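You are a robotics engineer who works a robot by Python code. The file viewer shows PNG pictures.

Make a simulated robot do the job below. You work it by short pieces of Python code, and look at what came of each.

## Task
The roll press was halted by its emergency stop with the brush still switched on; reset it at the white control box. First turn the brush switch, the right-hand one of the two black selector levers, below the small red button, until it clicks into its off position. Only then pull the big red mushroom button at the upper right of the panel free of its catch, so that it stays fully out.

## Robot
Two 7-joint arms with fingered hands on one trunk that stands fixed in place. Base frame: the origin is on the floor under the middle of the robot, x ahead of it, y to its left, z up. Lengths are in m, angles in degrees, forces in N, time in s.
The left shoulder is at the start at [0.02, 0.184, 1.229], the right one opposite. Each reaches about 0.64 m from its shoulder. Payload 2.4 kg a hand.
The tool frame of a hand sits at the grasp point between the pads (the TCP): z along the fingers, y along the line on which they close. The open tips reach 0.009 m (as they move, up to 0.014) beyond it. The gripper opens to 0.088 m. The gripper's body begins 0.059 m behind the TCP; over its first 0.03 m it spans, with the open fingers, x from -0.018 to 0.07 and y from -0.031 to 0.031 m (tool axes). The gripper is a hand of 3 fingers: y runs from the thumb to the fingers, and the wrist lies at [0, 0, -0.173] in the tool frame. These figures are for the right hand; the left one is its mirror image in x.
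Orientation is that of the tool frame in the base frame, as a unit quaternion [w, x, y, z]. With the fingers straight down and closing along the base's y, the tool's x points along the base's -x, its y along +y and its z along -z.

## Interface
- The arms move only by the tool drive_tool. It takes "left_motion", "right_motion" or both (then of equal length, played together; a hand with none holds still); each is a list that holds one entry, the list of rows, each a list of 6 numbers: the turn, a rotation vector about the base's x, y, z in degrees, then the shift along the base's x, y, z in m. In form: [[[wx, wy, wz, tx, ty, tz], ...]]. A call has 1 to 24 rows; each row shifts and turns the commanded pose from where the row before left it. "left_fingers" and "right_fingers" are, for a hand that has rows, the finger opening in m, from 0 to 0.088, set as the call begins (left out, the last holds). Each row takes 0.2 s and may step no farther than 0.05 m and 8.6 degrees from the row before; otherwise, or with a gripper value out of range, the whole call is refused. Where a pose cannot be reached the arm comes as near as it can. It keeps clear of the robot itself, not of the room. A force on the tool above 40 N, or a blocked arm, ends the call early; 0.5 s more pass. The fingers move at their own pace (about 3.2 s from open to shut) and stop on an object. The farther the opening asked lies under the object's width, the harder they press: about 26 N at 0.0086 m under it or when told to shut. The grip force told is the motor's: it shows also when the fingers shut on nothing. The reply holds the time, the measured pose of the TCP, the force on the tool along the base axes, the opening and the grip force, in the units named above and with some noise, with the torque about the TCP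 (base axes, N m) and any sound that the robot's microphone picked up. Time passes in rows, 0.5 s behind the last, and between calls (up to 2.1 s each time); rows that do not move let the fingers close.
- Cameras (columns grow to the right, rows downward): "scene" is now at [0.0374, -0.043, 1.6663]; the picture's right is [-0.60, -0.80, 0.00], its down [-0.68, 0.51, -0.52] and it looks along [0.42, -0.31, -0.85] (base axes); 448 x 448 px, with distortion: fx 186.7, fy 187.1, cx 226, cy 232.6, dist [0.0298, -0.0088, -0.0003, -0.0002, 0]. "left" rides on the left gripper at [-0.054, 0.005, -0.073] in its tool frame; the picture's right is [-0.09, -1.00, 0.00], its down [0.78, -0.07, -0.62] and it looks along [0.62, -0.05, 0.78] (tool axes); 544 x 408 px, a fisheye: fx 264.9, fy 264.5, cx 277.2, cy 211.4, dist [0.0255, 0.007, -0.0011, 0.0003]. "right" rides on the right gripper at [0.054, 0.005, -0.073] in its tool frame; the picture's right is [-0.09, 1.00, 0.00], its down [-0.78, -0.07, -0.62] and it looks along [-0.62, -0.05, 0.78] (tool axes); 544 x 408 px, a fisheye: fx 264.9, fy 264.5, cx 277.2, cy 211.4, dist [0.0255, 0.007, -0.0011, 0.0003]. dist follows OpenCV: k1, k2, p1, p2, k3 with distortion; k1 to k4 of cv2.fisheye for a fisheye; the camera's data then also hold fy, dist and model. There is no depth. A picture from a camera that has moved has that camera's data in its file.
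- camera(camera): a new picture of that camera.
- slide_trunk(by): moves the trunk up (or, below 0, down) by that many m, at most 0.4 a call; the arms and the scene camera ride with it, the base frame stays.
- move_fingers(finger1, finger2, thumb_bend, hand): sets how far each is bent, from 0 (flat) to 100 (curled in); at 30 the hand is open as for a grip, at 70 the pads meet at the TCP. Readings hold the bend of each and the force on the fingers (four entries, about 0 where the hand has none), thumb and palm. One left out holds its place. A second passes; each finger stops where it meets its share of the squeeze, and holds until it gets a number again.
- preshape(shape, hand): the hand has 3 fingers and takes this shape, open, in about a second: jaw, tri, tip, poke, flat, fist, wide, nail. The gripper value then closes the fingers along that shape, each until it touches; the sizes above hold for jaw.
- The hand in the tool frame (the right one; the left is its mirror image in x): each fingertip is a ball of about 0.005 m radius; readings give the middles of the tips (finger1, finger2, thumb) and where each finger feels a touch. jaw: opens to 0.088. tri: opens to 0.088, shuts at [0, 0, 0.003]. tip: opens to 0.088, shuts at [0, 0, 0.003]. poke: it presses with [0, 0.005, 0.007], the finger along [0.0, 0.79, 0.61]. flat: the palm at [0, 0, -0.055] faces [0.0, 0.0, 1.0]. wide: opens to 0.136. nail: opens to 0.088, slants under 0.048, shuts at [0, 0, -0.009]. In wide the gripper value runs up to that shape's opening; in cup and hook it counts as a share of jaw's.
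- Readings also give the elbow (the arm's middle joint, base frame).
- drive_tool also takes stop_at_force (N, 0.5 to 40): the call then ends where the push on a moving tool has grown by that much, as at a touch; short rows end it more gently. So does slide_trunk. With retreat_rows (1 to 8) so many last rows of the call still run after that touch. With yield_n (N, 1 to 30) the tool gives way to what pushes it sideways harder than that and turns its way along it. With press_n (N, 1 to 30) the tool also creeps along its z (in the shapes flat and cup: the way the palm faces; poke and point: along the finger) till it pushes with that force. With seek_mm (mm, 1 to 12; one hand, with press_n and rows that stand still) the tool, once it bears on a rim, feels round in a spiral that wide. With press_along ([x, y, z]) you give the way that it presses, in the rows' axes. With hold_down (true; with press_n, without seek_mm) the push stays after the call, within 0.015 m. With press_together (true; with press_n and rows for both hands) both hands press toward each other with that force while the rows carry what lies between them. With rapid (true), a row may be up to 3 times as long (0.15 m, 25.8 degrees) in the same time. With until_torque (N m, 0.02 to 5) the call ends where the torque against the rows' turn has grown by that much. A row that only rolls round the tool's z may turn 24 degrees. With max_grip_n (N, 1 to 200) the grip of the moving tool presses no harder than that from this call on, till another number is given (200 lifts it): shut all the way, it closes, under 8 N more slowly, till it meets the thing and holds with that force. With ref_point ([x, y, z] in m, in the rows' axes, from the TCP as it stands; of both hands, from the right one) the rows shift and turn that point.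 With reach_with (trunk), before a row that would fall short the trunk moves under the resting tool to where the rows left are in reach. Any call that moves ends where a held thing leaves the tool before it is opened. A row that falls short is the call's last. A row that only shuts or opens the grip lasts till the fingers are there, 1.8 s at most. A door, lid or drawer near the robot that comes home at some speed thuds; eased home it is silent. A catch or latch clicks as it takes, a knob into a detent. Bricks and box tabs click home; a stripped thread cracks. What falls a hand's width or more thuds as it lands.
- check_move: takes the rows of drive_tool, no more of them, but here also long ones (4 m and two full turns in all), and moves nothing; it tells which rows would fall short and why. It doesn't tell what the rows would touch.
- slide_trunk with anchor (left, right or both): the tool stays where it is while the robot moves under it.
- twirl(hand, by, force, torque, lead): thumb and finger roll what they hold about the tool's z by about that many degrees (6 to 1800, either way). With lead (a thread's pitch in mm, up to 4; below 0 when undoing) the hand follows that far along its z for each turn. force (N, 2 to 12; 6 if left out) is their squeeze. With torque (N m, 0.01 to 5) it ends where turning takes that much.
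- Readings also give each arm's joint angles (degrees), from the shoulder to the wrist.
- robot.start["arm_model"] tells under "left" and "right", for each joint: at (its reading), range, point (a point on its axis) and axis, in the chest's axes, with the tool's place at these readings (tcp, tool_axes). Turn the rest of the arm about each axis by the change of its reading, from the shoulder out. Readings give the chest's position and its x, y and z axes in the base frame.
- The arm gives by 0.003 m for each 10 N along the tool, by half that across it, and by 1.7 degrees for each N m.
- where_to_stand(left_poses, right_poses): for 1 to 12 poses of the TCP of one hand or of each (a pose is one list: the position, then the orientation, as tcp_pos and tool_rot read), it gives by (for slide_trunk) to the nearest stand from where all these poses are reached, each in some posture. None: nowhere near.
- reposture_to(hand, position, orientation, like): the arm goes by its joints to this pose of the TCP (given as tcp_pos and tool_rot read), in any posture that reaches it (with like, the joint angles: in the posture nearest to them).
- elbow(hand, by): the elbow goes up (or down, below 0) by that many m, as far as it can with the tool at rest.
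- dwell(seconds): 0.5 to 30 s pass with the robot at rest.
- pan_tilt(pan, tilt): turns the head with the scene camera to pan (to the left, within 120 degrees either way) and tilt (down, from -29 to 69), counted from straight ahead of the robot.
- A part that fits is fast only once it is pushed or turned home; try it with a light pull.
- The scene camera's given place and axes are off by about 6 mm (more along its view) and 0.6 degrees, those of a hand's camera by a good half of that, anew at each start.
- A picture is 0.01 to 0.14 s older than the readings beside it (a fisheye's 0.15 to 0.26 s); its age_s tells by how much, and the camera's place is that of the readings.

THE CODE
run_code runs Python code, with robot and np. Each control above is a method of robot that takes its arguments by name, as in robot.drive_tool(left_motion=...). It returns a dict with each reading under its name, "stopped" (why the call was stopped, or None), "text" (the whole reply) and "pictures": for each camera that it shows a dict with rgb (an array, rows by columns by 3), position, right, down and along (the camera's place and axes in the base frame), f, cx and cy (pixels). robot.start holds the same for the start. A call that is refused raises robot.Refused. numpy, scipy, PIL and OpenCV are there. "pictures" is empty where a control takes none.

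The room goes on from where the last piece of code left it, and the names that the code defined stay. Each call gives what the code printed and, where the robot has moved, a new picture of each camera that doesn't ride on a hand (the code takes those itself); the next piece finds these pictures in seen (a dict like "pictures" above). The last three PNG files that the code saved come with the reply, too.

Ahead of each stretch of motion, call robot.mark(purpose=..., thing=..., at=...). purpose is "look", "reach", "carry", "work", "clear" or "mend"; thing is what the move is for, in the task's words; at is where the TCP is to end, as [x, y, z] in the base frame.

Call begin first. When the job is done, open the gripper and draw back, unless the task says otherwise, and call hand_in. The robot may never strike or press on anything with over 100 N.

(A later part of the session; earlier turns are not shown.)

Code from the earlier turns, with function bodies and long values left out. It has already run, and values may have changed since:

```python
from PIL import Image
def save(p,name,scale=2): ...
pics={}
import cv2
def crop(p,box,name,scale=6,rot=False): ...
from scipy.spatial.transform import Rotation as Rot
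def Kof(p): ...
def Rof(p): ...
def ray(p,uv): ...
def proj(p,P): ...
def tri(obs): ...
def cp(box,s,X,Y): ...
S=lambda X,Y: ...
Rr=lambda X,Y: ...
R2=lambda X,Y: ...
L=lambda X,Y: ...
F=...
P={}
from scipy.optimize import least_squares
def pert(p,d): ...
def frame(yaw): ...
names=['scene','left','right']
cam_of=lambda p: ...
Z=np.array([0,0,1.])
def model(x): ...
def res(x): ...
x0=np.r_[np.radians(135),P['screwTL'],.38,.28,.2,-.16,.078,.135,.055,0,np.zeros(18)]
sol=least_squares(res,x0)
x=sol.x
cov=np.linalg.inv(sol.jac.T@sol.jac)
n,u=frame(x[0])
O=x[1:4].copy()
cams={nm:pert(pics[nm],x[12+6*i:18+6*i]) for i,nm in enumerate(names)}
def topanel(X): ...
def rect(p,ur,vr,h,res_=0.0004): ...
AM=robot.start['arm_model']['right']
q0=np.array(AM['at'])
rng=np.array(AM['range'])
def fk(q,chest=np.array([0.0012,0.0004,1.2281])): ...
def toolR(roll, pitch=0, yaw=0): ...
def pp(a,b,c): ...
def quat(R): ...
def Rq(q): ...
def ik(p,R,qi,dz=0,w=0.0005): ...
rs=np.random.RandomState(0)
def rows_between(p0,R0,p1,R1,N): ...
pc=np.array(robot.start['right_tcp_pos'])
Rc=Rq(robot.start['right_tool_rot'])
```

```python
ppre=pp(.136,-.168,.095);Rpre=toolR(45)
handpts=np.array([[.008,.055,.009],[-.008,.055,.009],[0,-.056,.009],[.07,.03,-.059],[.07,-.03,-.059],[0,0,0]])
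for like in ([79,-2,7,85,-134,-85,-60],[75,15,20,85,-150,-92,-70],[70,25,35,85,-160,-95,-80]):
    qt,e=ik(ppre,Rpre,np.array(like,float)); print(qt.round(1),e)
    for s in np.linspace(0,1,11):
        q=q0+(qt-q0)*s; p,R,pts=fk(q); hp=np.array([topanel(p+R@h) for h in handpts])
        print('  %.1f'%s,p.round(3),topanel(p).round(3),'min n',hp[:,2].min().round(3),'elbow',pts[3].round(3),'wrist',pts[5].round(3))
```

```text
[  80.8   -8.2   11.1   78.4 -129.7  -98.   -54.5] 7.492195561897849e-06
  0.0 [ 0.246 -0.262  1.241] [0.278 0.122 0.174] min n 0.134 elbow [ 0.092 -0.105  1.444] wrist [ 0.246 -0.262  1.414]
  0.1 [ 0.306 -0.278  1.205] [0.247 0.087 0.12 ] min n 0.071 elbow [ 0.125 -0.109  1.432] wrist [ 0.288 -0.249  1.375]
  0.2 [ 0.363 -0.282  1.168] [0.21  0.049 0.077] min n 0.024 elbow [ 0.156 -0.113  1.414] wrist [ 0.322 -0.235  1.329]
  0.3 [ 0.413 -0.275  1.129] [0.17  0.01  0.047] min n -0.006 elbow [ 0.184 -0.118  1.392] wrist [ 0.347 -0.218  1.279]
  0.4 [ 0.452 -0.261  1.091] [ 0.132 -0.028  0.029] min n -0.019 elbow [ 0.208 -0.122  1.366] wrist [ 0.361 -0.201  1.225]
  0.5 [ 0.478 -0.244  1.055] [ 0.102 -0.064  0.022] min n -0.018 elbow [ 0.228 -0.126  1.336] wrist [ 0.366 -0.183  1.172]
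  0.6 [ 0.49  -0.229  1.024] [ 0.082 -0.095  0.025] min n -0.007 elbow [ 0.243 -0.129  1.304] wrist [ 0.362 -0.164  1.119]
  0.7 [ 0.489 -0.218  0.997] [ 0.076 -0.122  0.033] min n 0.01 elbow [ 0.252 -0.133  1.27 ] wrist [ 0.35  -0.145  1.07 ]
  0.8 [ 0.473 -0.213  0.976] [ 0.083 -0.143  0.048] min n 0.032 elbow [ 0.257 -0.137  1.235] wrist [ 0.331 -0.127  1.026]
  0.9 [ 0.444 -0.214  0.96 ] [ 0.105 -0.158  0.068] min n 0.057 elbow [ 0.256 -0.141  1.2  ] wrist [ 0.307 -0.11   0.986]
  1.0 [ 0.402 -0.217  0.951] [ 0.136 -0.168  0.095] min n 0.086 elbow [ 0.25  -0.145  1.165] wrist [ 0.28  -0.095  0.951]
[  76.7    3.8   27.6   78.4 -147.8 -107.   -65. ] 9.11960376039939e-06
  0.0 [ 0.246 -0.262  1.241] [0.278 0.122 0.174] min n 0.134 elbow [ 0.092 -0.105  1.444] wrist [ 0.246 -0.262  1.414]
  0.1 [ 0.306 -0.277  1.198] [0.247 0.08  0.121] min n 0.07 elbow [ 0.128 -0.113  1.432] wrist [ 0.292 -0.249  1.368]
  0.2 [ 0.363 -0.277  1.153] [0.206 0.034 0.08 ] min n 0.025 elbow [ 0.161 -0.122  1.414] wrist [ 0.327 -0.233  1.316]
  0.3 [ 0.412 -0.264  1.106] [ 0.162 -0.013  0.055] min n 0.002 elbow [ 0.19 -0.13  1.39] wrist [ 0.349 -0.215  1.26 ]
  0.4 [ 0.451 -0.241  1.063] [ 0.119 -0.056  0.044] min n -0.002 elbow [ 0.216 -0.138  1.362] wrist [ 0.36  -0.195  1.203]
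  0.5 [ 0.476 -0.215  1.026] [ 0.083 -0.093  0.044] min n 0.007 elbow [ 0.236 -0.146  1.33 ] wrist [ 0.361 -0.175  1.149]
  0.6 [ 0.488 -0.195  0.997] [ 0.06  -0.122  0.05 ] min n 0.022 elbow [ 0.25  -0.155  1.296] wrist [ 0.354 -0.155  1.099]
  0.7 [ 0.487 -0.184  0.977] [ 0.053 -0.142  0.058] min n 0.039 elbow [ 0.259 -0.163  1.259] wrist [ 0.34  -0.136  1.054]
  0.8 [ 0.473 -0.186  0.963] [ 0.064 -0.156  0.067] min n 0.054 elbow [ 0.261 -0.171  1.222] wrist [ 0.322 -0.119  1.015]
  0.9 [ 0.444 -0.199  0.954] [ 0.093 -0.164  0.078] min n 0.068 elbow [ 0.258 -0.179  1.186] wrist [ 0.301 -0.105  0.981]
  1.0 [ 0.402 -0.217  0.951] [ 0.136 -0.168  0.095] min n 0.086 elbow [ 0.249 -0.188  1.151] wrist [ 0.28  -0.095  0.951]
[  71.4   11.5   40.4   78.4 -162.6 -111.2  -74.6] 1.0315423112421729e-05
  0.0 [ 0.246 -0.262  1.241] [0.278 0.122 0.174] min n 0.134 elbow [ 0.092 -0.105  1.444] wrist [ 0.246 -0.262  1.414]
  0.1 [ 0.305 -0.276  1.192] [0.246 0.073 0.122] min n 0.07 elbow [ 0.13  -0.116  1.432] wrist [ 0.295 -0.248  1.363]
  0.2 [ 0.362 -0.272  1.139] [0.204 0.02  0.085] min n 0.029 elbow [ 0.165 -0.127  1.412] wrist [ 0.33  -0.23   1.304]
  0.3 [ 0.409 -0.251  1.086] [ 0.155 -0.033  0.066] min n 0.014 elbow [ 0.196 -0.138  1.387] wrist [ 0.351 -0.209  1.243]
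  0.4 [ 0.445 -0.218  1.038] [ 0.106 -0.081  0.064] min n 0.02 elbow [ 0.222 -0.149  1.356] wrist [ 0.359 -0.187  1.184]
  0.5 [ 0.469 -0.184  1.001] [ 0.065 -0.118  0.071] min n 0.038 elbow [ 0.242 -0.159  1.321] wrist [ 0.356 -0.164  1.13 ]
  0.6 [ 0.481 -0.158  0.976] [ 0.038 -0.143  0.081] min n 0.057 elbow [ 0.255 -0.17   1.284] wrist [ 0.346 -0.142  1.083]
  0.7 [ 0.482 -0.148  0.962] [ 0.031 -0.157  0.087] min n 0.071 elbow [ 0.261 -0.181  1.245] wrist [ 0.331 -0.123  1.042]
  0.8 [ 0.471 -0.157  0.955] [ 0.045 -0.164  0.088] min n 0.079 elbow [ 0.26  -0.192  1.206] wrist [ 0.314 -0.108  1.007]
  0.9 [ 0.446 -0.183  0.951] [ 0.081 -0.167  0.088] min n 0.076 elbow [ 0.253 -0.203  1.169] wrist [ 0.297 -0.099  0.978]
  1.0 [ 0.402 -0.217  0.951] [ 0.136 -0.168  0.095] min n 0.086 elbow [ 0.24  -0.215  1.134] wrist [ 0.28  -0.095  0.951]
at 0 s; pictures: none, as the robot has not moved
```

```python
lw=np.array([0.2755,-0.0229,1.39]);lt=np.array([0.2755,-0.0229,1.22])
leftpts=np.array([lt+(lw-lt)*s for s in np.linspace(0,1,6)]+[lt+[0,-.05,0],lt+[0,.05,0],lt+[0.06,0,.07]])
def evalpath(qa,qb,verbose=False):
    mn=9;L=0;prev=None;ml=9;A=0
    for s in np.linspace(0,1,21):
        q=qa+(qb-qa)*s; p,R,pts=fk(q); W=np.array([p+R@h for h in handpts]); hp=np.array([topanel(w) for w in W])
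        arm=np.vstack([W,[pts[3]+(pts[5]-pts[3])*t for t in np.linspace(0,1,5)]])
        dl=np.linalg.norm(arm[:,None]-leftpts[None],axis=2).min()
        mn=min(mn,hp[:,2].min());ml=min(ml,dl)
        if prev is not None: L+=np.linalg.norm(p-prev[0]);A+=np.degrees(Rot.from_matrix(R@prev[1].T).magnitude())
        prev=(p,R)
        if verbose: print('  %.2f'%s,p.round(3),topanel(p).round(3),'min n',hp[:,2].min().round(3),'elbow',pts[3].round(3),'wrist',pts[5].round(3),'left',dl.round(3))
    return round(mn,3),round(ml,3),round(L,3),round(A)
ppre=pp(.136,-.168,.085)
for roll in (45,225):
    out=[]
    for k in range(70):
        qi=rs.uniform(rng[:,0],rng[:,1]); q,e=ik(ppre,toolR(roll),qi)
        if e<0.002: out.append((evalpath(q0,q),q.round(0)))
    out.sort(key=lambda t:t[0][2])
    print(roll)
    for o in out[:30]: print([float(v) for v in o[0]],o[1])
```

```text
45
[-0.036, 0.039, 0.471, 133.0] [  81.  -23.  -11.   77. -110.  -82.  -47.]
[-0.036, 0.039, 0.471, 133.0] [  81.  -23.  -11.   77. -110.  -82.  -47.]
[-0.036, 0.039, 0.471, 133.0] [  81.  -23.  -11.   77. -110.  -82.  -47.]
[-0.036, 0.039, 0.471, 133.0] [  81.  -23.  -11.   77. -110.  -82.  -47.]
[-0.036, 0.039, 0.471, 133.0] [  81.  -23.  -11.   77. -110.  -82.  -47.]
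[-0.028, 0.058, 0.473, 138.0] [  81.  -12.    4.   77. -124.  -92.  -52.]
[0.014, 0.093, 0.521, 173.0] [  71.   13.   41.   77. -164. -109.  -76.]
[0.014, 0.093, 0.521, 173.0] [  71.   13.   41.   77. -164. -109.  -76.]
[0.014, 0.093, 0.521, 173.0] [  71.   13.   41.   77. -164. -109.  -76.]
[0.014, 0.093, 0.521, 173.0] [  71.   13.   41.   77. -164. -109.  -76.]
[0.024, 0.039, 0.644, 244.0] [ 81. -23. -11.  77.  70.  82. 133.]
[0.024, 0.039, 0.644, 244.0] [ 81. -23. -11.  77.  70.  82. 133.]
[0.024, 0.039, 0.644, 244.0] [ 81. -23. -11.  77.  70.  82. 133.]
[0.031, 0.054, 0.653, 244.0] [ 82. -14.   1.  77.  59.  90. 129.]
[0.037, 0.049, 0.66, 245.0] [ 81.  -6.  12.  77.  48.  97. 124.]
[0.041, 0.045, 0.663, 245.0] [ 80.  -2.  17.  77.  43. 100. 121.]
[0.06, 0.021, 0.695, 249.0] [ 70.  14.  44.  77.  12. 110. 102.]
[0.069, 0.011, 0.729, 253.0] [ 62.  20.  60.  77.  -4. 111.  91.]
[0.069, 0.011, 0.731, 253.0] [ 61.  20.  60.  77.  -5. 111.  90.]
[0.07, 0.012, 0.739, 253.0] [ 60.  21.  63.  77.  -7. 110.  89.]
[0.072, 0.017, 0.756, 255.0] [ 57.  23.  69.  77. -13. 110.  85.]
[0.076, 0.035, 0.826, 260.0] [ 46.  25.  86.  77. -29. 106.  74.]
[0.076, 0.039, 0.851, 261.0] [ 43.  25.  91.  77. -33. 104.  72.]
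[0.076, 0.047, 0.927, 266.0] [ 35.  24. 105.  77. -44.  99.  65.]
[0.076, 0.046, 0.929, 266.0] [ 34.  24. 105.  77. -45.  99.  65.]
[0.076, 0.03, 1.084, 274.0] [ 22.  18. 127.  77. -62.  88.  56.]
[0.055, 0.082, 1.237, 367.0] [  55.   23.   72.   77.  164. -109.  -97.]
[0.055, 0.082, 1.237, 367.0] [  55.   23.   72.   77.  164. -109.  -97.]
[0.055, 0.082, 1.237, 367.0] [  55.   23.   72.   77.  164. -109.  -97.]
[0.065, 0.078, 1.26, 364.0] [  51.   24.   79.   77.  158. -108. -101.]
225
[-0.013, 0.039, 0.471, 128.0] [  81.  -23.  -11.   77. -110.  -82.  133.]
[-0.013, 0.039, 0.471, 128.0] [  81.  -23.  -11.   77. -110.  -82.  133.]
[-0.013, 0.039, 0.471, 128.0] [  81.  -23.  -11.   77. -110.  -82.  133.]
[-0.011, 0.052, 0.472, 129.0] [  82.  -15.    0.   77. -121.  -90.  129.]
[-0.005, 0.071, 0.477, 131.0] [  80.   -5.   14.   77. -134.  -98.  123.]
[0.005, 0.085, 0.49, 136.0] [  77.    5.   27.   77. -148. -105.  114.]
[0.016, 0.093, 0.514, 143.0] [  72.   11.   39.   77. -161. -109.  106.]
[0.03, 0.039, 0.644, 185.0] [ 81. -23. -11.  77.  70.  82. -47.]
[0.03, 0.039, 0.644, 185.0] [ 81. -23. -11.  77.  70.  82. -47.]
[0.03, 0.039, 0.644, 185.0] [ 81. -23. -11.  77.  70.  82. -47.]
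[0.03, 0.039, 0.644, 185.0] [ 81. -23. -11.  77.  70.  82. -47.]
[0.035, 0.051, 0.651, 196.0] [ 81. -16.  -1.  77.  61.  89. -50.]
[0.039, 0.06, 0.655, 202.0] [ 81. -11.   5.  77.  55.  93. -52.]
[0.052, 0.041, 0.672, 229.0] [ 77.   4.  27.  77.  32. 105. -66.]
[0.064, 0.037, 0.697, 252.0] [ 69.  15.  46.  77.  11. 110. -79.]
[0.068, 0.04, 0.713, 261.0] [ 65.  18.  53.  77.   3. 111. -85.]
[0.07, 0.042, 0.729, 268.0] [ 62.  20.  60.  77.  -4. 111. -89.]
[0.072, 0.044, 0.746, 275.0] [ 58.  22.  66.  77. -10. 110. -93.]
[0.073, 0.042, 0.755, 278.0] [ 57.  22.  68.  77. -12. 110. -95.]
[0.076, 0.043, 0.878, 307.0] [  40.   25.   97.   77.  -37.  103. -111.]
[0.076, 0.043, 0.887, 309.0] [  39.   24.   98.   77.  -39.  102. -112.]
[0.076, 0.048, 1.014, 330.0] [  27.   21.  118.   77.  -55.   93. -120.]
[0.076, 0.048, 1.016, 330.0] [  27.   21.  118.   77.  -55.   93. -120.]
[0.059, 0.082, 1.237, 446.0] [  55.   23.   72.   77.  164. -109.   83.]
[0.059, 0.082, 1.237, 446.0] [  55.   23.   72.   77.  164. -109.   83.]
[0.064, 0.081, 1.244, 444.0] [  53.   23.   74.   77.  162. -109.   81.]
[0.076, 0.076, 1.273, 439.0] [  48.   24.   82.   77.  155. -107.   76.]
[0.076, 0.075, 1.279, 438.0] [  47.   25.   84.   77.  153. -107.   75.]
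[0.076, 0.073, 1.288, 436.0] [  46.   25.   87.   77.  151. -106.   74.]
[0.076, 0.049, 1.383, 415.0] [ 28.  21. 116.  77. 127. -94.  61.]
at 0 s; pictures: none, as the robot has not moved
```

```python
def plan(qa,pT,RT,qT0,N=20,nmin=0.07,dleft=0.10):
    ss=np.linspace(0,1,N+1)
    B=np.array([(1-ss)**3,3*ss*(1-ss)**2,3*ss**2*(1-ss),ss**3]).T
    def Q(x): return B@np.vstack([qa,x.reshape(3,7)])
    def f(x):
        qs=Q(x); r=[];prev=None
        for q in qs:
            p,R,pts=fk(q); W=p+handpts@R.T; hn=(W-O)@n
            arm=np.vstack([W,[pts[3]+(pts[5]-pts[3])*t for t in np.linspace(0,1,4)]])
            dl=np.linalg.norm(arm[:,None]-leftpts[None],axis=2).min()
            r+=[30*max(0,nmin-hn.min()),20*max(0,dleft-dl)]
            if prev is not None:
                r+=list((p-prev[0])*8)+list(Rot.from_matrix(R@prev[1].T).as_rotvec()*1.5)+list(np.radians(q-prev[2])*1.0)
                r+=list(0.05*np.maximum(0,q-(rng[:,1]-6)))+list(0.05*np.maximum(0,np.minimum(rng[:,0]+6,qa+2)-q))
            prev=(p,R,q)
        r+=list((p-pT)*300)+list(Rot.from_matrix(R@RT.T).as_rotvec()*50)
        return np.array(r)
    x0=np.array([qa+(qT0-qa)*t for t in (1/3,2/3,1)]).ravel()
    s=least_squares(f,x0,max_nfev=40); return Q(s.x),s.cost
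def rows_from(poses):
    return [list(np.r_[np.degrees(Rot.from_matrix(b[1]@a[1].T).as_rotvec()),b[0]-a[0]]) for a,b in zip(poses[:-1],poses[1:])]
plans={}
for roll,qT in ((45,[80,-2,18,77,-138,-100,-58]),(225,[80,-2,18,77,-138,-100,121])):
    qs,c=plan(q0,ppre,toolR(roll),np.array(qT,float),N=22)
    poses=[fk(q)[:2] for q in qs]; poses[0]=(pc,Rc); poses[-1]=(ppre,toolR(roll))
    rows=rows_from(poses); plans[roll]=(qs,poses,rows)
    print(roll,c,sum(np.linalg.norm(r[3:]) for r in rows),sum(np.linalg.norm(r[:3]) for r in rows),max(np.linalg.norm(r[:3]) for r in rows))
    for q,(p,R) in list(zip(qs,poses))[::2]: print(q.round(0),topanel(p).round(3),R[:,2].round(2),fk(q)[2][3].round(3))
    print(robot.check_move(right_motion=[rows])['text'])
```

```text
45 0.9207845875447682 0.3581992237103159 129.21134538355363 6.7235065814980555
[ 167.  -23.  -43.  112. -153.   76.   41.] [0.279 0.122 0.175] [ 0.  0. -1.] [ 0.092 -0.105  1.444]
[ 164.  -22.  -37.  118. -151.   60.   34.] [0.269 0.079 0.155] [ 0.07 -0.07 -1.  ] [ 0.103 -0.11   1.442]
[ 160.  -19.  -30.  123. -148.   42.   26.] [0.258 0.034 0.14 ] [ 0.13 -0.14 -0.98] [ 0.12  -0.12   1.438]
[ 155.  -15.  -23.  127. -144.   23.   19.] [ 0.249 -0.01   0.131] [ 0.2  -0.22 -0.96] [ 0.142 -0.131  1.429]
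[ 148.  -12.  -16.  130. -141.    4.   11.] [ 0.24  -0.049  0.126] [ 0.27 -0.29 -0.92] [ 0.167 -0.143  1.415]
[ 140.   -8.   -9.  131. -138.  -15.    3.] [ 0.231 -0.081  0.123] [ 0.35 -0.37 -0.86] [ 0.192 -0.155  1.395]
[ 132.   -5.   -2.  130. -135.  -34.   -6.] [ 0.22  -0.105  0.119] [ 0.44 -0.44 -0.78] [ 0.216 -0.166  1.368]
[ 123.   -2.    4.  126. -133.  -51.  -15.] [ 0.207 -0.123  0.113] [ 0.52 -0.51 -0.68] [ 0.236 -0.174  1.335]
[ 113.   -0.    8.  119. -132.  -67.  -24.] [ 0.193 -0.138  0.105] [ 0.6  -0.58 -0.55] [ 0.252 -0.179  1.296]
[ 102.   -0.   12.  109. -131.  -80.  -34.] [ 0.178 -0.151  0.096] [ 0.65 -0.65 -0.39] [ 0.26  -0.178  1.254]
[  91.   -2.   13.   95. -132.  -91.  -45.] [ 0.161 -0.162  0.088] [ 0.69 -0.7  -0.2 ] [ 0.26  -0.171  1.209]
[  80.   -5.   13.   77. -133.  -98.  -57.] [ 0.136 -0.168  0.085] [ 0.71 -0.71 -0.  ] [ 0.251 -0.156  1.164]
every row is in reach
right fingertips at the last pose, as now bent (base frame): [[0.384, -0.256, 0.922], [0.392, -0.248, 0.911], [0.437, -0.202, 0.987]]
225 0.8520354802988486 0.3444680800985883 122.10994567607611 7.3757949667965645
[ 167.  -23.  -43.  112. -153.   76.   41.] [0.279 0.122 0.175] [ 0.  0. -1.] [ 0.092 -0.105  1.444]
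[ 165.  -19.  -36.  114. -151.   61.   51.] [0.257 0.087 0.147] [ 0.1  -0.04 -0.99] [ 0.103 -0.12   1.445]
[ 161.  -15.  -28.  117. -149.   44.   60.] [0.236 0.048 0.126] [ 0.19 -0.09 -0.98] [ 0.12  -0.134  1.442]
[ 156.  -11.  -21.  120. -148.   25.   69.] [0.217 0.008 0.11 ] [ 0.28 -0.15 -0.95] [ 0.141 -0.147  1.434]
[ 149.   -8.  -15.  122. -146.    7.   77.] [ 0.2   -0.029  0.099] [ 0.38 -0.22 -0.9 ] [ 0.165 -0.159  1.419]
[ 141.   -5.   -8.  122. -145.  -12.   85.] [ 0.186 -0.061  0.092] [ 0.47 -0.28 -0.83] [ 0.19  -0.168  1.399]
[ 133.   -2.   -3.  122. -144.  -31.   92.] [ 0.172 -0.088  0.088] [ 0.57 -0.35 -0.74] [ 0.214 -0.175  1.371]
[ 123.   -1.    3.  119. -143.  -48.   99.] [ 0.16  -0.109  0.085] [ 0.66 -0.41 -0.63] [ 0.235 -0.179  1.337]
[ 113.   -0.    7.  113. -141.  -65.  106.] [ 0.149 -0.126  0.083] [ 0.73 -0.47 -0.5 ] [ 0.251 -0.18   1.298]
[ 102.   -0.   11.  105. -140.  -79.  112.] [ 0.141 -0.141  0.082] [ 0.77 -0.54 -0.34] [ 0.26  -0.178  1.254]
[  91.   -1.   14.   93. -138.  -91.  117.] [ 0.137 -0.156  0.082] [ 0.76 -0.62 -0.17] [ 0.26  -0.173  1.208]
[  80.   -3.   16.   77. -136. -100.  122.] [ 0.136 -0.168  0.085] [ 0.71 -0.71 -0.  ] [ 0.251 -0.163  1.162]
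every row is in reach
right fingertips at the last pose, as now bent (base frame): [[0.441, -0.199, 0.98], [0.433, -0.207, 0.992], [0.387, -0.252, 0.916]]
at 0 s; pictures: scene
```

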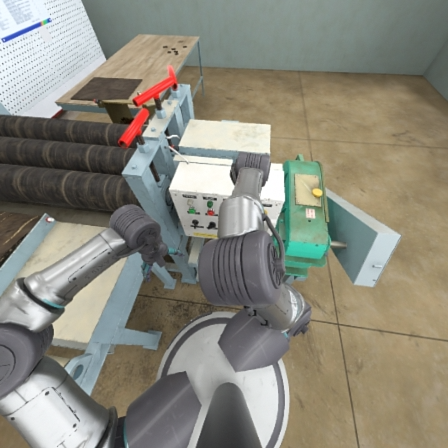

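```python
qs,poses,rows=plans[45]
full=poses[::2]+[(pp(.136,-.168,.02),toolR(45)),(pp(.136,-.168,.02),toolR(-5)),(pp(.15,-.16,.065),toolR(0)),(pp(.3345,-.059,.065),toolR(0)),(pp(.3345,-.059,.012),toolR(0)),(pp(.3345,-.059,.1),toolR(0))]
chk=robot.check_move(right_motion=[rows_from(full)])['text']; print(chk)
def show(r):
    global cur
    cur=r
    print('t',r['clock'],'stopped',r['stopped'])
    print('tcp',r['right_tcp_pos'],'panel',topanel(np.array(r['right_tcp_pos'])).round(4),'rot(roll about -n etc)',np.degrees(Rot.from_matrix(toolR(0).T@Rq(r['right_tool_rot'])).as_rotvec()).round(1))
    M=np.array([u,Z,n]); print('F(u,v,n)',(M@r['right_force']).round(1),'T(u,v,n)',(M@r['right_torque']).round(3))
    for k in ['right_width','right_gripper_force','right_finger forces','right_fingertips','right_joint angles','right_elbow','chest position']: print(k,r.get(k))
    for l in r['text'].split('\n'):
        if not l.startswith(('left_','right_','chest','clock','trunk','head')) or 'touch' in l: print('  >',l)
if chk.startswith('every'):
    robot.mark(purpose='reach',thing='brush switch',at=[float(v) for v in ppre])
    r=robot.drive_tool(right_motion=[rows],right_fingers=0.05); show(r)
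    cmd=(ppre.copy(),toolR(45))
    p1=robot.camera(camera='right')['pictures']['right']; save(p1,'r1.png')
```

```text
every row is in reach
right fingertips at the last pose, as now bent (base frame): [[0.228, -0.392, 1.068], [0.228, -0.392, 1.052], [0.297, -0.321, 1.06]]
t 4.9 stopped None
tcp [0.4127, -0.2239, 0.9496] panel [ 0.1335 -0.1691  0.0829] rot(roll about -n etc) [ 0.2  0.1 44.8]
F(u,v,n) [0.6 0.8 0.1] T(u,v,n) [0.028 0.    0.014]
right_width 0.0504
right_gripper_force 0.1
right_finger forces [0.0, 0.0, 0.0, 0.0, 0.0, 0.0]
right_fingertips [[0.0081, 0.0297, 0.0045], [-0.0086, 0.0303, 0.0044], [0.0003, -0.0319, 0.0037]]
right_joint angles [80.9, -13.6, 1.7, 75.3, -122.2, -90.2, -52.1]
right_elbow [0.2463, -0.1264, 1.168]
chest position [-0.0008, 0.0002, 1.2292]
  > right joints allow a turn about the tool's z of: [240.0, -120.0]
at 5 s; pictures: scene, r1.png
```

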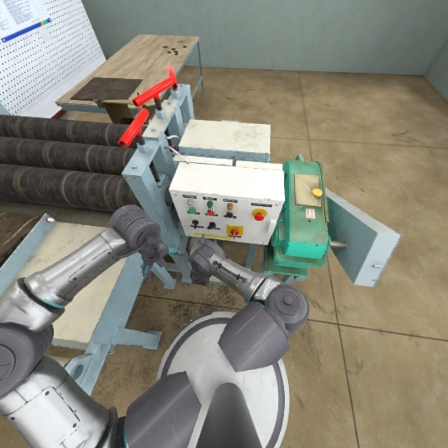

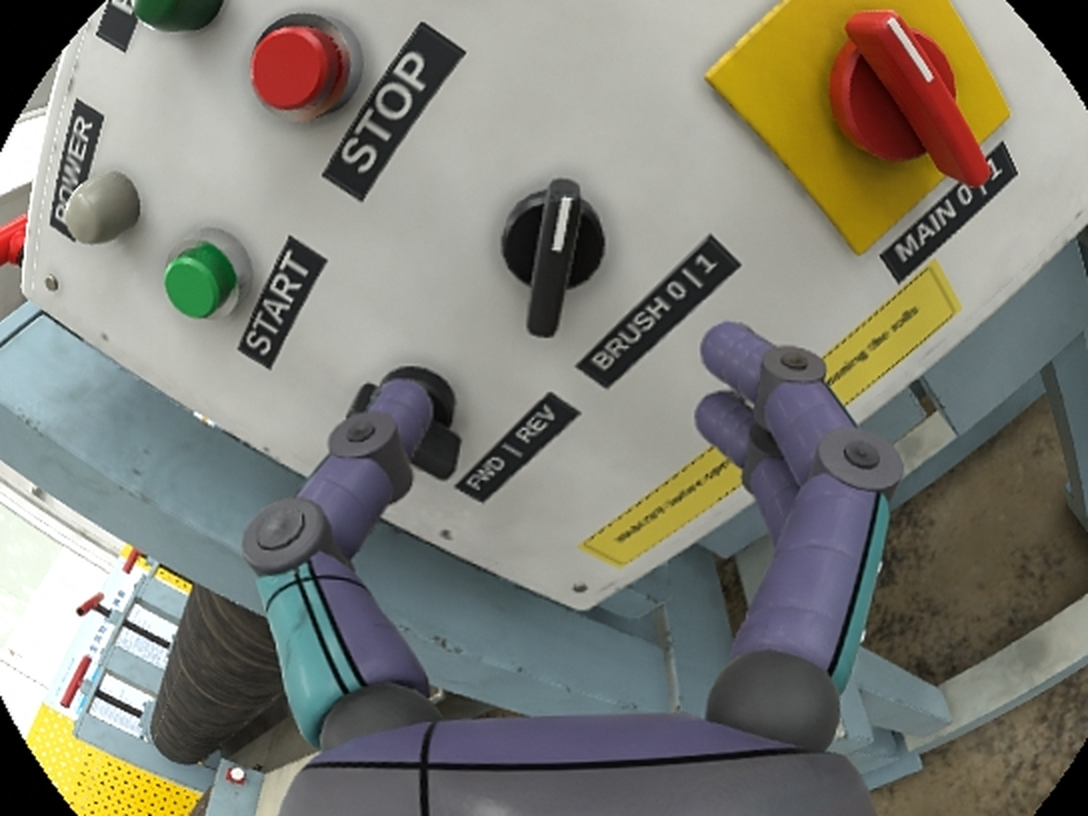

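```python
s1=robot.camera(camera='scene')['pictures']['scene']
print({k:v for k,v in p1.items() if k!='rgb'})
crop(p1,(235,75,385,205),'a.png',8)
Image.fromarray(rect(p1,(-.02,.30),(-.32,-.04),0,0.0003)).save('b.png')
crop(s1,(160,170,300,260),'c.png',8)
```

```text
{'position': array([ 0.3327, -0.2006,  0.9844]), 'right': array([-0.4555, -0.4605, -0.7619]), 'down': array([-0.019 ,  0.8607, -0.5088]), 'along': array([ 0.8901, -0.2173, -0.4008]), 'f': 264.9, 'cx': 277.2, 'cy': 211.4, 'fy': 264.5, 'dist': array([ 0.0255,  0.007 , -0.0011,  0.0003]), 'model': 'fisheye', 'age_s': 0.169}
at 5 s; pictures: a.png, b.png, c.png
```

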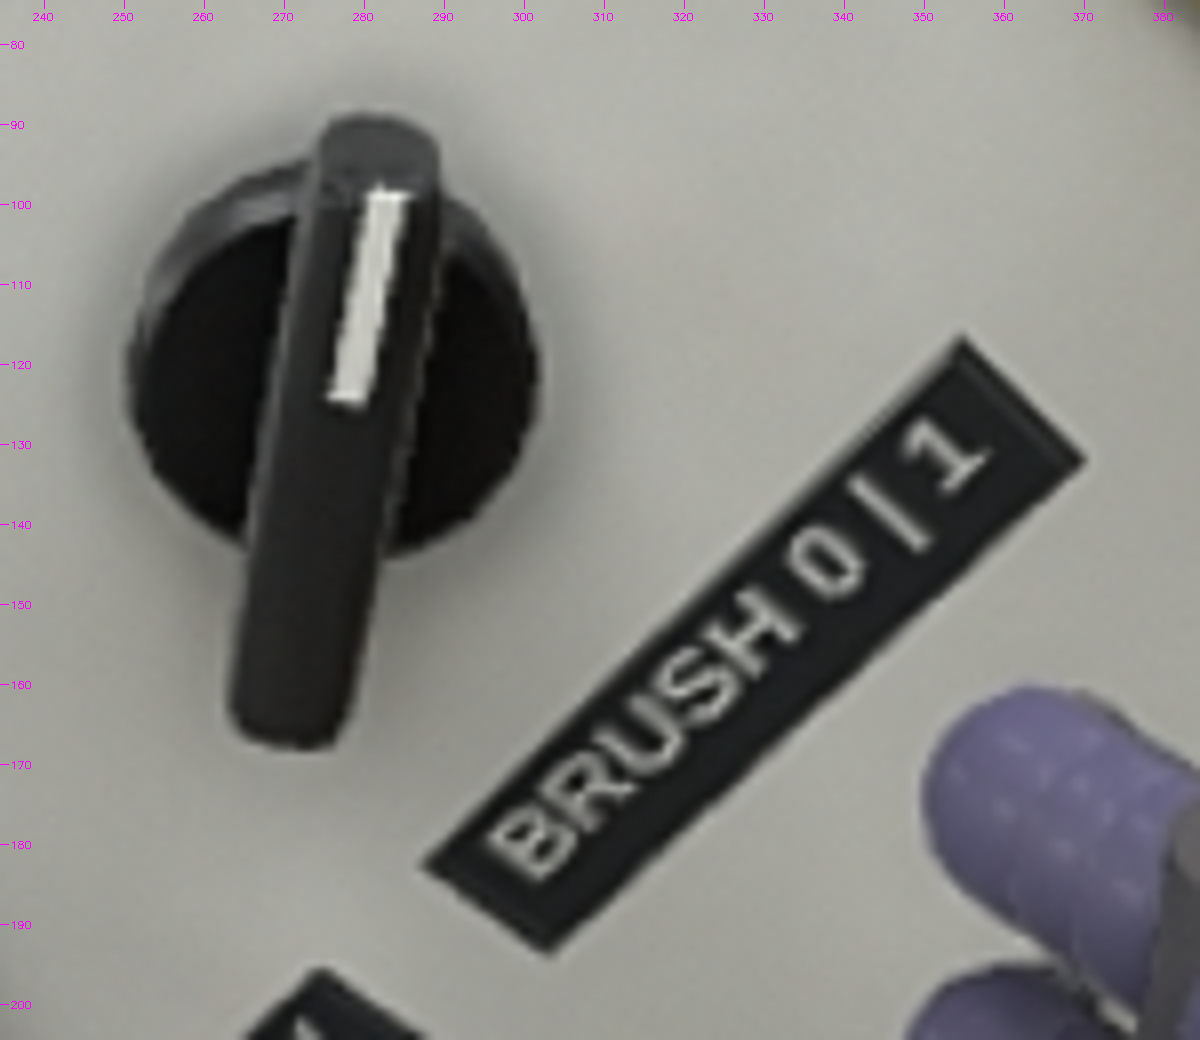

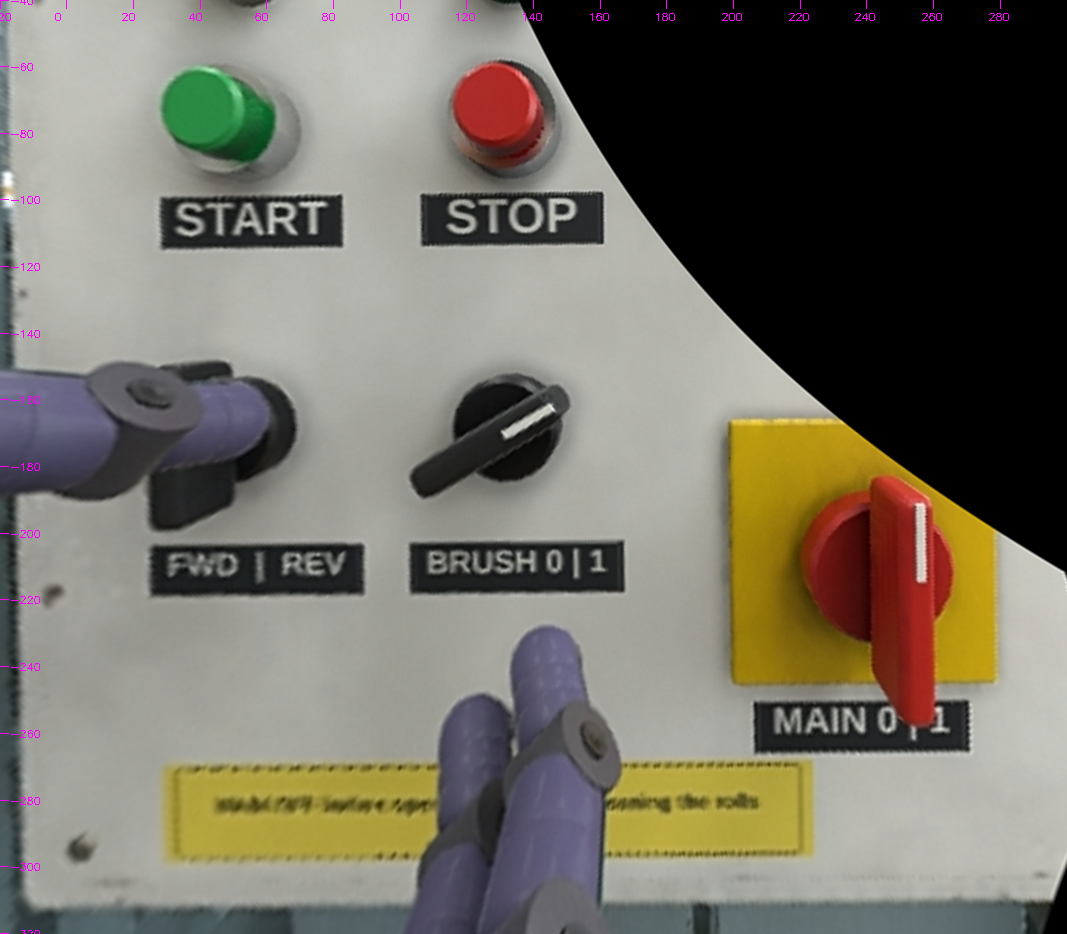

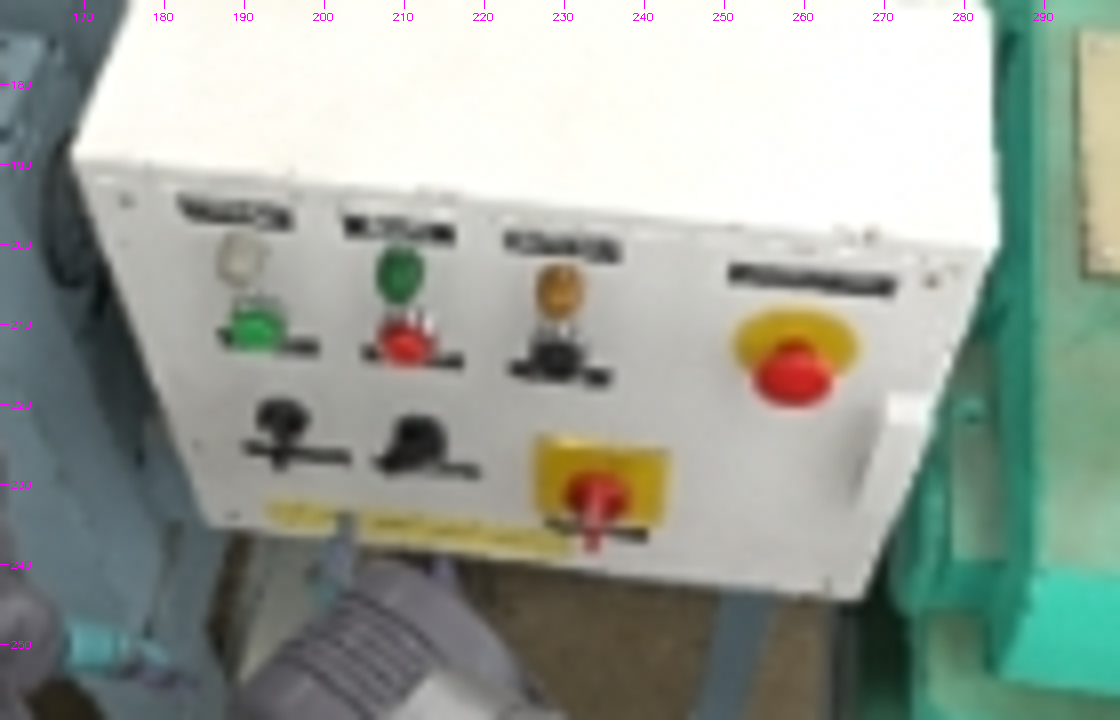

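```python
O0,n0,u0=O.copy(),n.copy(),u.copy()
def fromrect(p,ur0,vr1,rs_,X,Y): return tuple(proj(p,O0+(ur0+X*rs_)*u0+(vr1-Y*rs_)*Z)[0])
A1=lambda X,Y:('p1',fromrect(p1,-.02,-.04,.0003,X,Y))
A0=lambda X,Y:('p0',fromrect(cams['right'],-.04,.04,.0004,X,Y))
B1=lambda X,Y:('p1',cp((0,0),2,X,Y))
C1=lambda X,Y:('p1',cp((235,75),8,X,Y))
B0=lambda X,Y:('p0',cp((190,120),5,X,Y))
S1=lambda X,Y:('s',cp((160,170),8,X,Y))
L0=lambda X,Y:('l',cp((420,0),7,X,Y))
PL={'sTL':[B1(52,283),B0(768,992),S1(125,200)],'sBL':[B1(580,587.5),B0(660,418),S1(234,515)],
'sTR':[A0(1073,101),S1(932,279)],'sBR':[A0(1073,841),L0(464,724),S1(828,586)],
'stopTR':[A1(603,192),A0(507,337)],'stopBR':[A1(603,243),A0(507,377)],
'startTR':[A1(342,195),A0(308,337)],'startBR':[A1(342,246),A0(308,376)],
'brTR':[C1(962,334),A0(521,604)],'brBR':[C1(1088,461),A0(521,644)],
'fwTR':[A1(363,543),A0(321,605)],'fwBR':[A1(363,594),A0(321,644)],
'powTR':[B1(83,99),A0(310,82)],'powBR':[B1(104,116),A0(310,121)],'runBL':[B1(125,52),A0(370,121)],
'spot':[A1(52,595),A0(80,640)],'ystTL':[A1(166,764),A0(162,773)]}
PY={'yTL':[B1(705,77),B0(288,337),L0(594,187)],'yBL':[B1(862,254),B0(309,228),L0(360,158)],'yBR':[B1(1011,117),B0(138,104),L0(464,436)],'yTR':[B0(87,208),L0(682,510)]}
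base={'p0':pics['right'],'p1':p1,'s':s1,'l':pics['left']}
def pertc(p,d):
    R=Rof(p); return pert(p,np.r_[R@d[:3],R@d[3:6]])
tp=np.array(cur['right_tcp_pos']);tR=Rq(cur['right_tool_rot'])
tips=[(tp+tR@np.array(t),uv) for t,uv in zip([[.008,.030,.0044],[-.008,.030,.0044],[0,-.0319,.0037]],[(363.8,174.2),(359.8,207.9),(203,202)])]
keys=list(PL)+list(PY); ALL={**PL,**PY}
def hit(p,uv,h=0):
    o,d=ray(p,uv); t=(h-(o-O)@n)/(d@n); return topanel(o+t*d)
def getc(x):
    return {'p0':pert(pertc(base['p0'],x[2:8]),x[20:26]),'p1':pert(pertc(base['p1'],x[2:8]),x[26:32]),'s':pert(base['s'],x[8:14]),'l':pert(base['l'],x[14:20])}
def res2(x):
    nn,uu=frame(x[0]);OO=O0+x[1]*n0;C=getc(x);r=[]
    for i,k in enumerate(keys):
        X=OO+x[32+2*i]*uu+x[33+2*i]*Z+(0.002 if k in PY else 0)*nn
        for c,uv in ALL[k]: r+=list((proj(C[c],X)[0]-uv)/0.5)
    for X,uv in tips: r+=list((proj(pertc(p1,x[2:8]),X)[0]-uv)/1.5)
    for i,s in ((2,.6),(8,1),(14,.6)): r+=list(x[i:i+3]/np.radians(.4*s))+list(x[i+3:i+6]/(.004*s))
    for i in (20,26): r+=list(x[i:i+3]/np.radians(.08))+list(x[i+3:i+6]/.0004)
    return np.array(r)
x0=np.r_[np.radians(135.06),0,np.zeros(30),np.concatenate([hit(base[ALL[k][0][0]],ALL[k][0][1])[:2] for k in keys])]
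sol=least_squares(res2,x0,loss='soft_l1');x2=sol.x
print(np.degrees(x2[0]),x2[1],np.degrees(x2[2:5]).round(2),x2[5:8].round(4),sol.cost); print(sol.fun.round(1))
print(np.sqrt(np.diag(np.linalg.inv(sol.jac.T@sol.jac)))[:8])
n,u=frame(x2[0]);O=O0+x2[1]*n0;C=getc(x2);mount=x2[2:8].copy()
for i,k in enumerate(keys): print(k,x2[32+2*i:34+2*i].round(4))
print('label',hit(C['p1'],C1(420,864)[1]),hit(C['p1'],C1(962,334)[1]))
for h in (0,.006,.012):
    E=np.array([hit(C['p1'],C1(*e)[1],h)[:2] for e in [(126,375),(541,375),(150,265),(215,190),(290,162),(480,215),(520,280),(500,490),(430,548),(220,540),(160,485)]])
    s=least_squares(lambda c:np.hypot(*(E-c[:2]).T)-c[2],[.135,-.168,.015]);print(h,s.x.round(4),s.fun.round(4))
for h in (.02,.025,.03,.035):
    a=hit(C['p1'],C1(390,190)[1],h);b=hit(C['p1'],C1(346,404)[1],h);c=hit(C['p1'],C1(286,750)[1],h)
    print(h,a.round(4),b.round(4),c.round(4),np.degrees(np.arctan2(*(a-c)[:2])),np.degrees(np.arctan2(*(a-b)[:2])))
print('tail top',topanel(tri([(C['p1'],C1(286,750)[1]),(C['p0'],cp((255,175),12,960-462,840-530))])[0]))
```

```text
134.71447575390272 -0.0013830563645595936 [-0.21 -0.29  0.18] [-0.0005 -0.0014 -0.0046] 22.509926020236826
[ 0.8 -0.3  0.4  0.5 -0.3 -0.3  0.1  0.2 -0.8  0.5 -0.1 -0.4 -0.1  0.2  0.1  1.4 -0.   0.1 -0.1  0.   0.1 -0.2 -0.  -0.   0.1 -0.1  0.1 -0.   0.2  0.3 -0.
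 -0.   0.  -0.   0.  -0.   0.1  0.1  0.1 -0.   0.3  0.4  0.1 -0.   0.2  0.4  0.1  0.  -0.   0.2  0.1 -0.   0.1  0.2 -0.9 -0.   0.  -3.8  0.4 -0.3  1.2  0.2
  0.3 -0.2  1.   0.2 -0.3  0.1 -0.3 -0.6 -0.5  0.2 -1.2 -1.   0.2 -0.5 -0.2  0.7 -1.9 -1.3 -0.8  0.5 -1.5 -2.5  0.5  0.8 -0.   0.2 -0.2  0.3  0.5  0.3  0.4
 -0.5  0.5 -0.  -0.3 -0.8 -0.3  0.  -2.3  1.3 -0.9 -1.2  0.8 -0.2 -0.6 -1.9  0.6 -0.7 -0.4 -0.1  0.4 -0.  -0.8  0.1  0.4  0.5 -0.2  0.2 -0.3 -0.1  0.8  0.2
  0.6  0.1  2.3 -0.3 -0.4 -0.2 -0.6 -0.2]
[0.00553186 0.00146518 0.00267149 0.00254009 0.00395718 0.00070776 0.00054676 0.00162641]
sTL [-0.0011  0.0014]
sBL [-0.0001 -0.2956]
sTR [0.3909 0.0011]
sBR [ 0.3905 -0.2945]
stopTR [ 0.1633 -0.0944]
stopBR [ 0.1632 -0.11  ]
startTR [ 0.0831 -0.0944]
startBR [ 0.083  -0.1101]
brTR [ 0.1688 -0.2008]
brBR [ 0.1688 -0.2168]
fwTR [ 0.0886 -0.2015]
fwBR [ 0.0884 -0.2172]
powTR [0.0835 0.0049]
powBR [ 0.0827 -0.0079]
runBL [ 0.1072 -0.0078]
spot [-0.0086 -0.2171]
ystTL [ 0.0264 -0.2696]
yTL [ 0.2013 -0.1642]
yBL [ 0.2025 -0.2436]
yBR [ 0.2797 -0.2437]
yTR [ 0.2798 -0.1638]
label [ 0.10296199 -0.20132334  0.        ] [ 0.16873362 -0.20080363  0.        ]
0 [ 0.1332 -0.1659  0.0168] [-0.0007 -0.0005 -0.0003  0.0004  0.0005  0.0003 -0.0004 -0.      0.0004  0.0004  0.    ]
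0.006 [ 0.1349 -0.1646  0.0161] [-0.0007 -0.0004 -0.0003  0.0004  0.0005  0.0003 -0.0004 -0.      0.0004  0.0003  0.    ]
0.012 [ 0.1366 -0.1633  0.0155] [-0.0007 -0.0004 -0.0003  0.0004  0.0004  0.0003 -0.0004 -0.      0.0004  0.0003  0.    ]
0.02 [ 0.1511 -0.1563  0.02  ] [ 0.1376 -0.1639  0.02  ] [ 0.1135 -0.1781  0.02  ] 59.81262434471943 60.71477959571876
0.025 [ 0.1521 -0.1554  0.025 ] [ 0.139  -0.1627  0.025 ] [ 0.1158 -0.1765  0.025 ] 59.81262434471946 60.71477959571866
0.03 [ 0.153  -0.1545  0.03  ] [ 0.1405 -0.1615  0.03  ] [ 0.1181 -0.1748  0.03  ] 59.81262434471956 60.71477959571893
0.035 [ 0.154  -0.1536  0.035 ] [ 0.1419 -0.1604  0.035 ] [ 0.1204 -0.1731  0.035 ] 59.81262434471946 60.71477959571888
tail top [ 0.11678535 -0.1750375   0.02870489]
at 5 s; pictures: none, as the robot has not moved
```

```python
def overlay(p,box,scale,curves,name,rot=False,gamma=1):
    im=Image.fromarray(p['rgb']).crop(box); a=np.array(im.resize((im.width*scale,im.height*scale),Image.BICUBIC))
    a=(255*(a/255.)**gamma).astype(np.uint8)
    for X,col in curves:
        uv=(proj(p,np.array(X))-np.array(box[:2])+.5)*scale
        cv2.polylines(a,[uv.round().astype(np.int32)],True,col,1,cv2.LINE_AA)
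    if rot:a=a[::-1,::-1]
    Image.fromarray(a).save(name)
circ=lambda a,b,r_,h:[pp(a+r_*np.cos(t),b+r_*np.sin(t),h) for t in np.linspace(0,2*np.pi,48)]
su,sv=.1357,-.1648
def lev(ang,h,l0=-.022,l1=.019,w=.004):
    d=np.array([np.sin(np.radians(ang)),np.cos(np.radians(ang))]);e=np.array([d[1],-d[0]])
    return [pp(*(np.array([su,sv])+a*d+b*e),h) for a,b in [(l0,-w),(l0,w),(l1,w),(l1,-w)]]
cv=[(circ(su,sv,.0157,0),(0,255,0)),(circ(su,sv,.0157,.009),(0,255,255)),(lev(60,.009),(255,255,0)),(lev(60,.029),(255,0,0))]
overlay(C['p0'],(258,180,308,225),20,cv,'a.png',True,.6)
overlay(C['p1'],(235,75,335,185),8,cv,'b.png',False,.6)
eu,ev=.3355,-.0585
ce=[(circ(eu,ev,.031,0.001),(0,255,0)),(circ(eu,ev,.008,0.001),(0,255,0)),(circ(eu,ev,.02,.016),(0,255,255)),(circ(eu,ev,.02,.022),(0,0,255))]
overlay(C['p0'],(110,135,190,215),12,ce,'c.png',True)
```

```text
at 5 s; pictures: a.png, b.png, c.png
```

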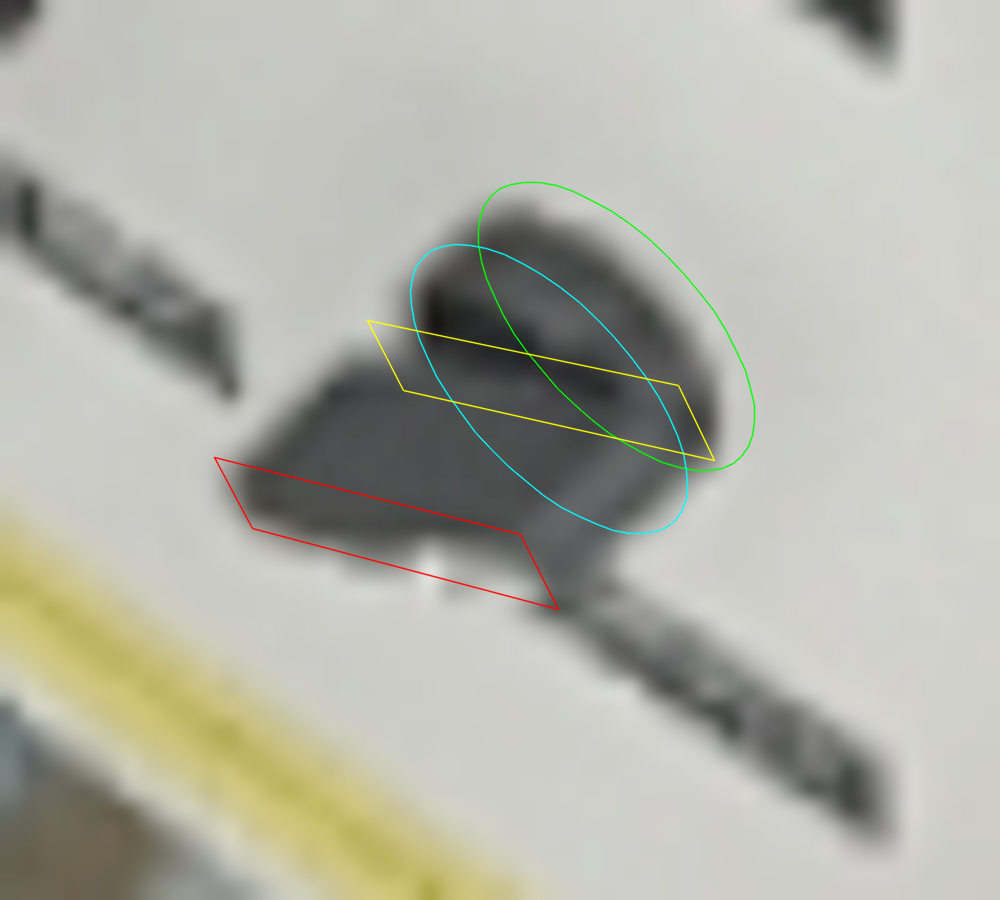

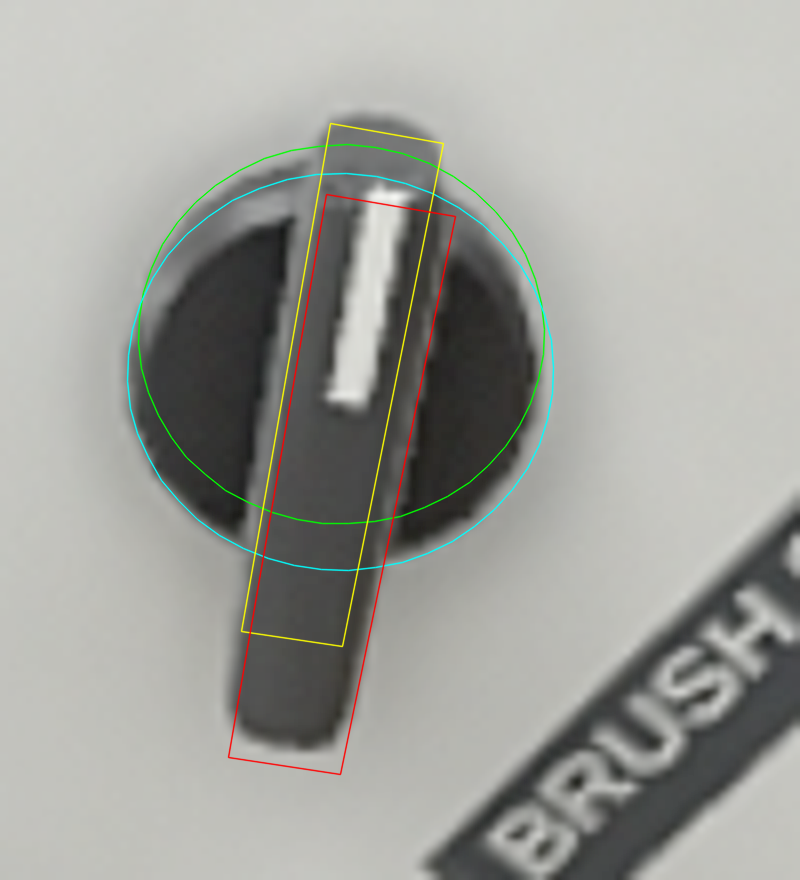

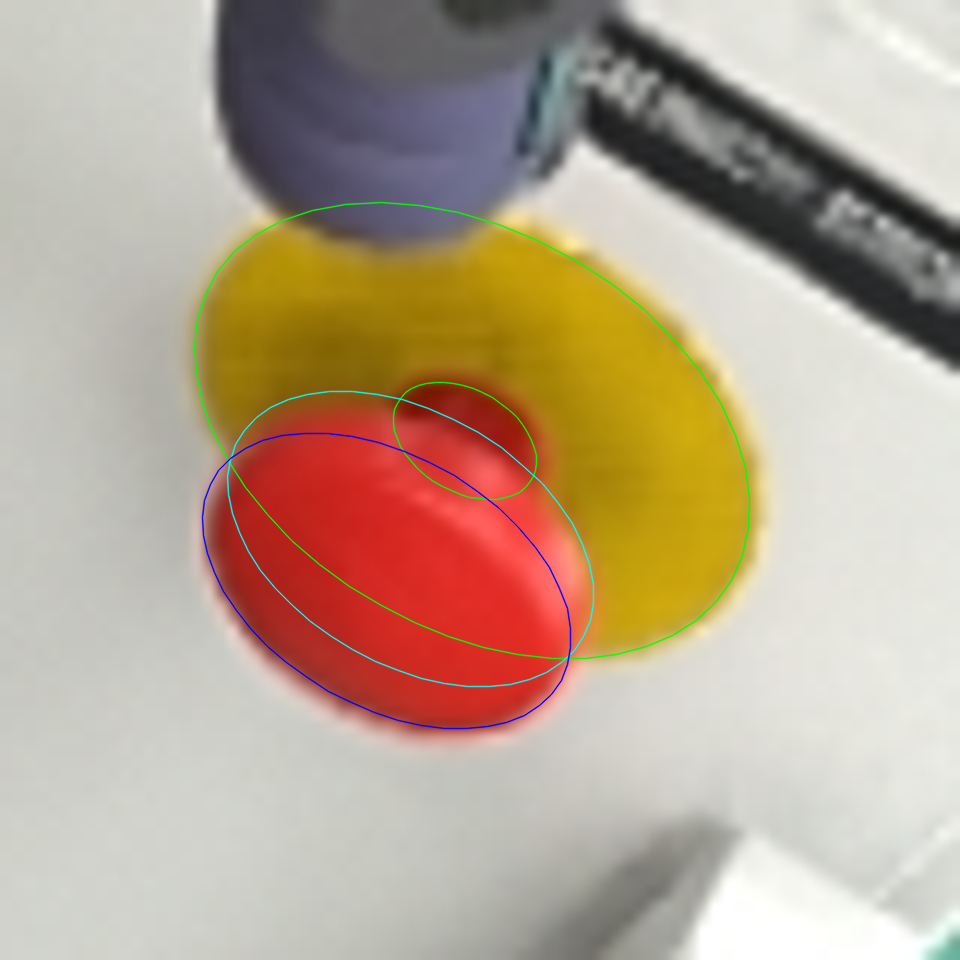

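```python
for i in range(3):
    r=robot.camera(camera='right'); p=r['pictures']['right']
    print({k:r.get(k) for k in ['clock','right_tcp_pos','right_tool_rot','chest position']},p['position'])
    if r.get('right_tcp_pos') is not None: print(Rq(r['right_tool_rot']).T@(p['position']-np.array(r['right_tcp_pos'])))
print('cmd',cmd[0], 'p1 in tool',tR.T@(p1['position']-tp),'p0 in tool',Rc.T@(pics['right']['position']-pc))
g=lambda p:cv2.cvtColor(p['rgb'],cv2.COLOR_RGB2GRAY).astype(np.float32)[60:190,200:340]
print(cv2.phaseCorrelate(g(p1),g(p)))
p1b=p
```

```text
{'clock': None, 'right_tcp_pos': None, 'right_tool_rot': None, 'chest position': None} [ 0.3327 -0.2006  0.9844]
{'clock': None, 'right_tcp_pos': None, 'right_tool_rot': None, 'chest position': None} [ 0.3327 -0.2006  0.9844]
{'clock': None, 'right_tcp_pos': None, 'right_tool_rot': None, 'chest position': None} [ 0.3327 -0.2006  0.9844]
cmd [ 0.40941622 -0.22421099  0.95074959] p1 in tool [ 0.0529082   0.00362958 -0.07308542] p0 in tool [ 0.0520915   0.00430419 -0.073     ]
((0.0033536413326515913, 0.5096102751265903), 0.9991089160427635)
at 5 s; pictures: none, as the robot has not moved
```

```python
su,sv=.1354,-.1643
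cmd=(tp.copy(),tR.copy())
def line(p,R,N,ease=True):
    s=np.linspace(0,1,N+1)
    if ease: s=0.5*s+0.5*(3*s**2-2*s**3)
    w=Rot.from_matrix(R@cmd[1].T).as_rotvec()
    return rows_from([(cmd[0]+(p-cmd[0])*t,Rot.from_rotvec(w*t).as_matrix()@cmd[1]) for t in s])
def handpic(name):
    p=robot.camera(camera='right')['pictures']['right']; save(p,name); return pertc(p,mount)
pg=pp(su,sv,.0235)
robot.mark(purpose='reach',thing='brush switch',at=[float(v) for v in pg])
r=robot.drive_tool(right_motion=[line(pg,toolR(60),10)],right_fingers=0.022,stop_at_force=6); show(r)
cmd=(pg.copy(),toolR(60))
p2=handpic('r2.png')
overlay(p2,(190,100,390,280),5,[(circ(su,sv,.0157,.009),(0,255,255)),(lev(60,.011),(255,255,0)),(lev(60,.029),(255,0,0))],'b.png',False,.7)
```

```text
t 7.8 stopped None
tcp [0.4517, -0.2689, 0.9554] panel [ 0.1379 -0.1633  0.024 ] rot(roll about -n etc) [-0.   0.1 60.3]
F(u,v,n) [-0.4 -0.1  0.9] T(u,v,n) [ 0.   -0.03  0.  ]
right_width 0.0223
right_gripper_force 0.1
right_finger forces [0.1, 0.1, 0.0, 0.0, 0.0, 0.0]
right_fingertips [[0.0088, 0.0154, 0.0029], [-0.0081, 0.016, 0.0025], [0.0006, -0.0169, 0.0026]]
right_joint angles [80.2, -6.8, -0.7, 65.6, -127.0, -81.4, -41.6]
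right_elbow [0.2489, -0.1548, 1.1642]
chest position [-0.0007, 0.0002, 1.2291]
  > right joints allow a turn about the tool's z of: [230.0, -130.0]
at 8 s; pictures: scene, r2.png, b.png
```

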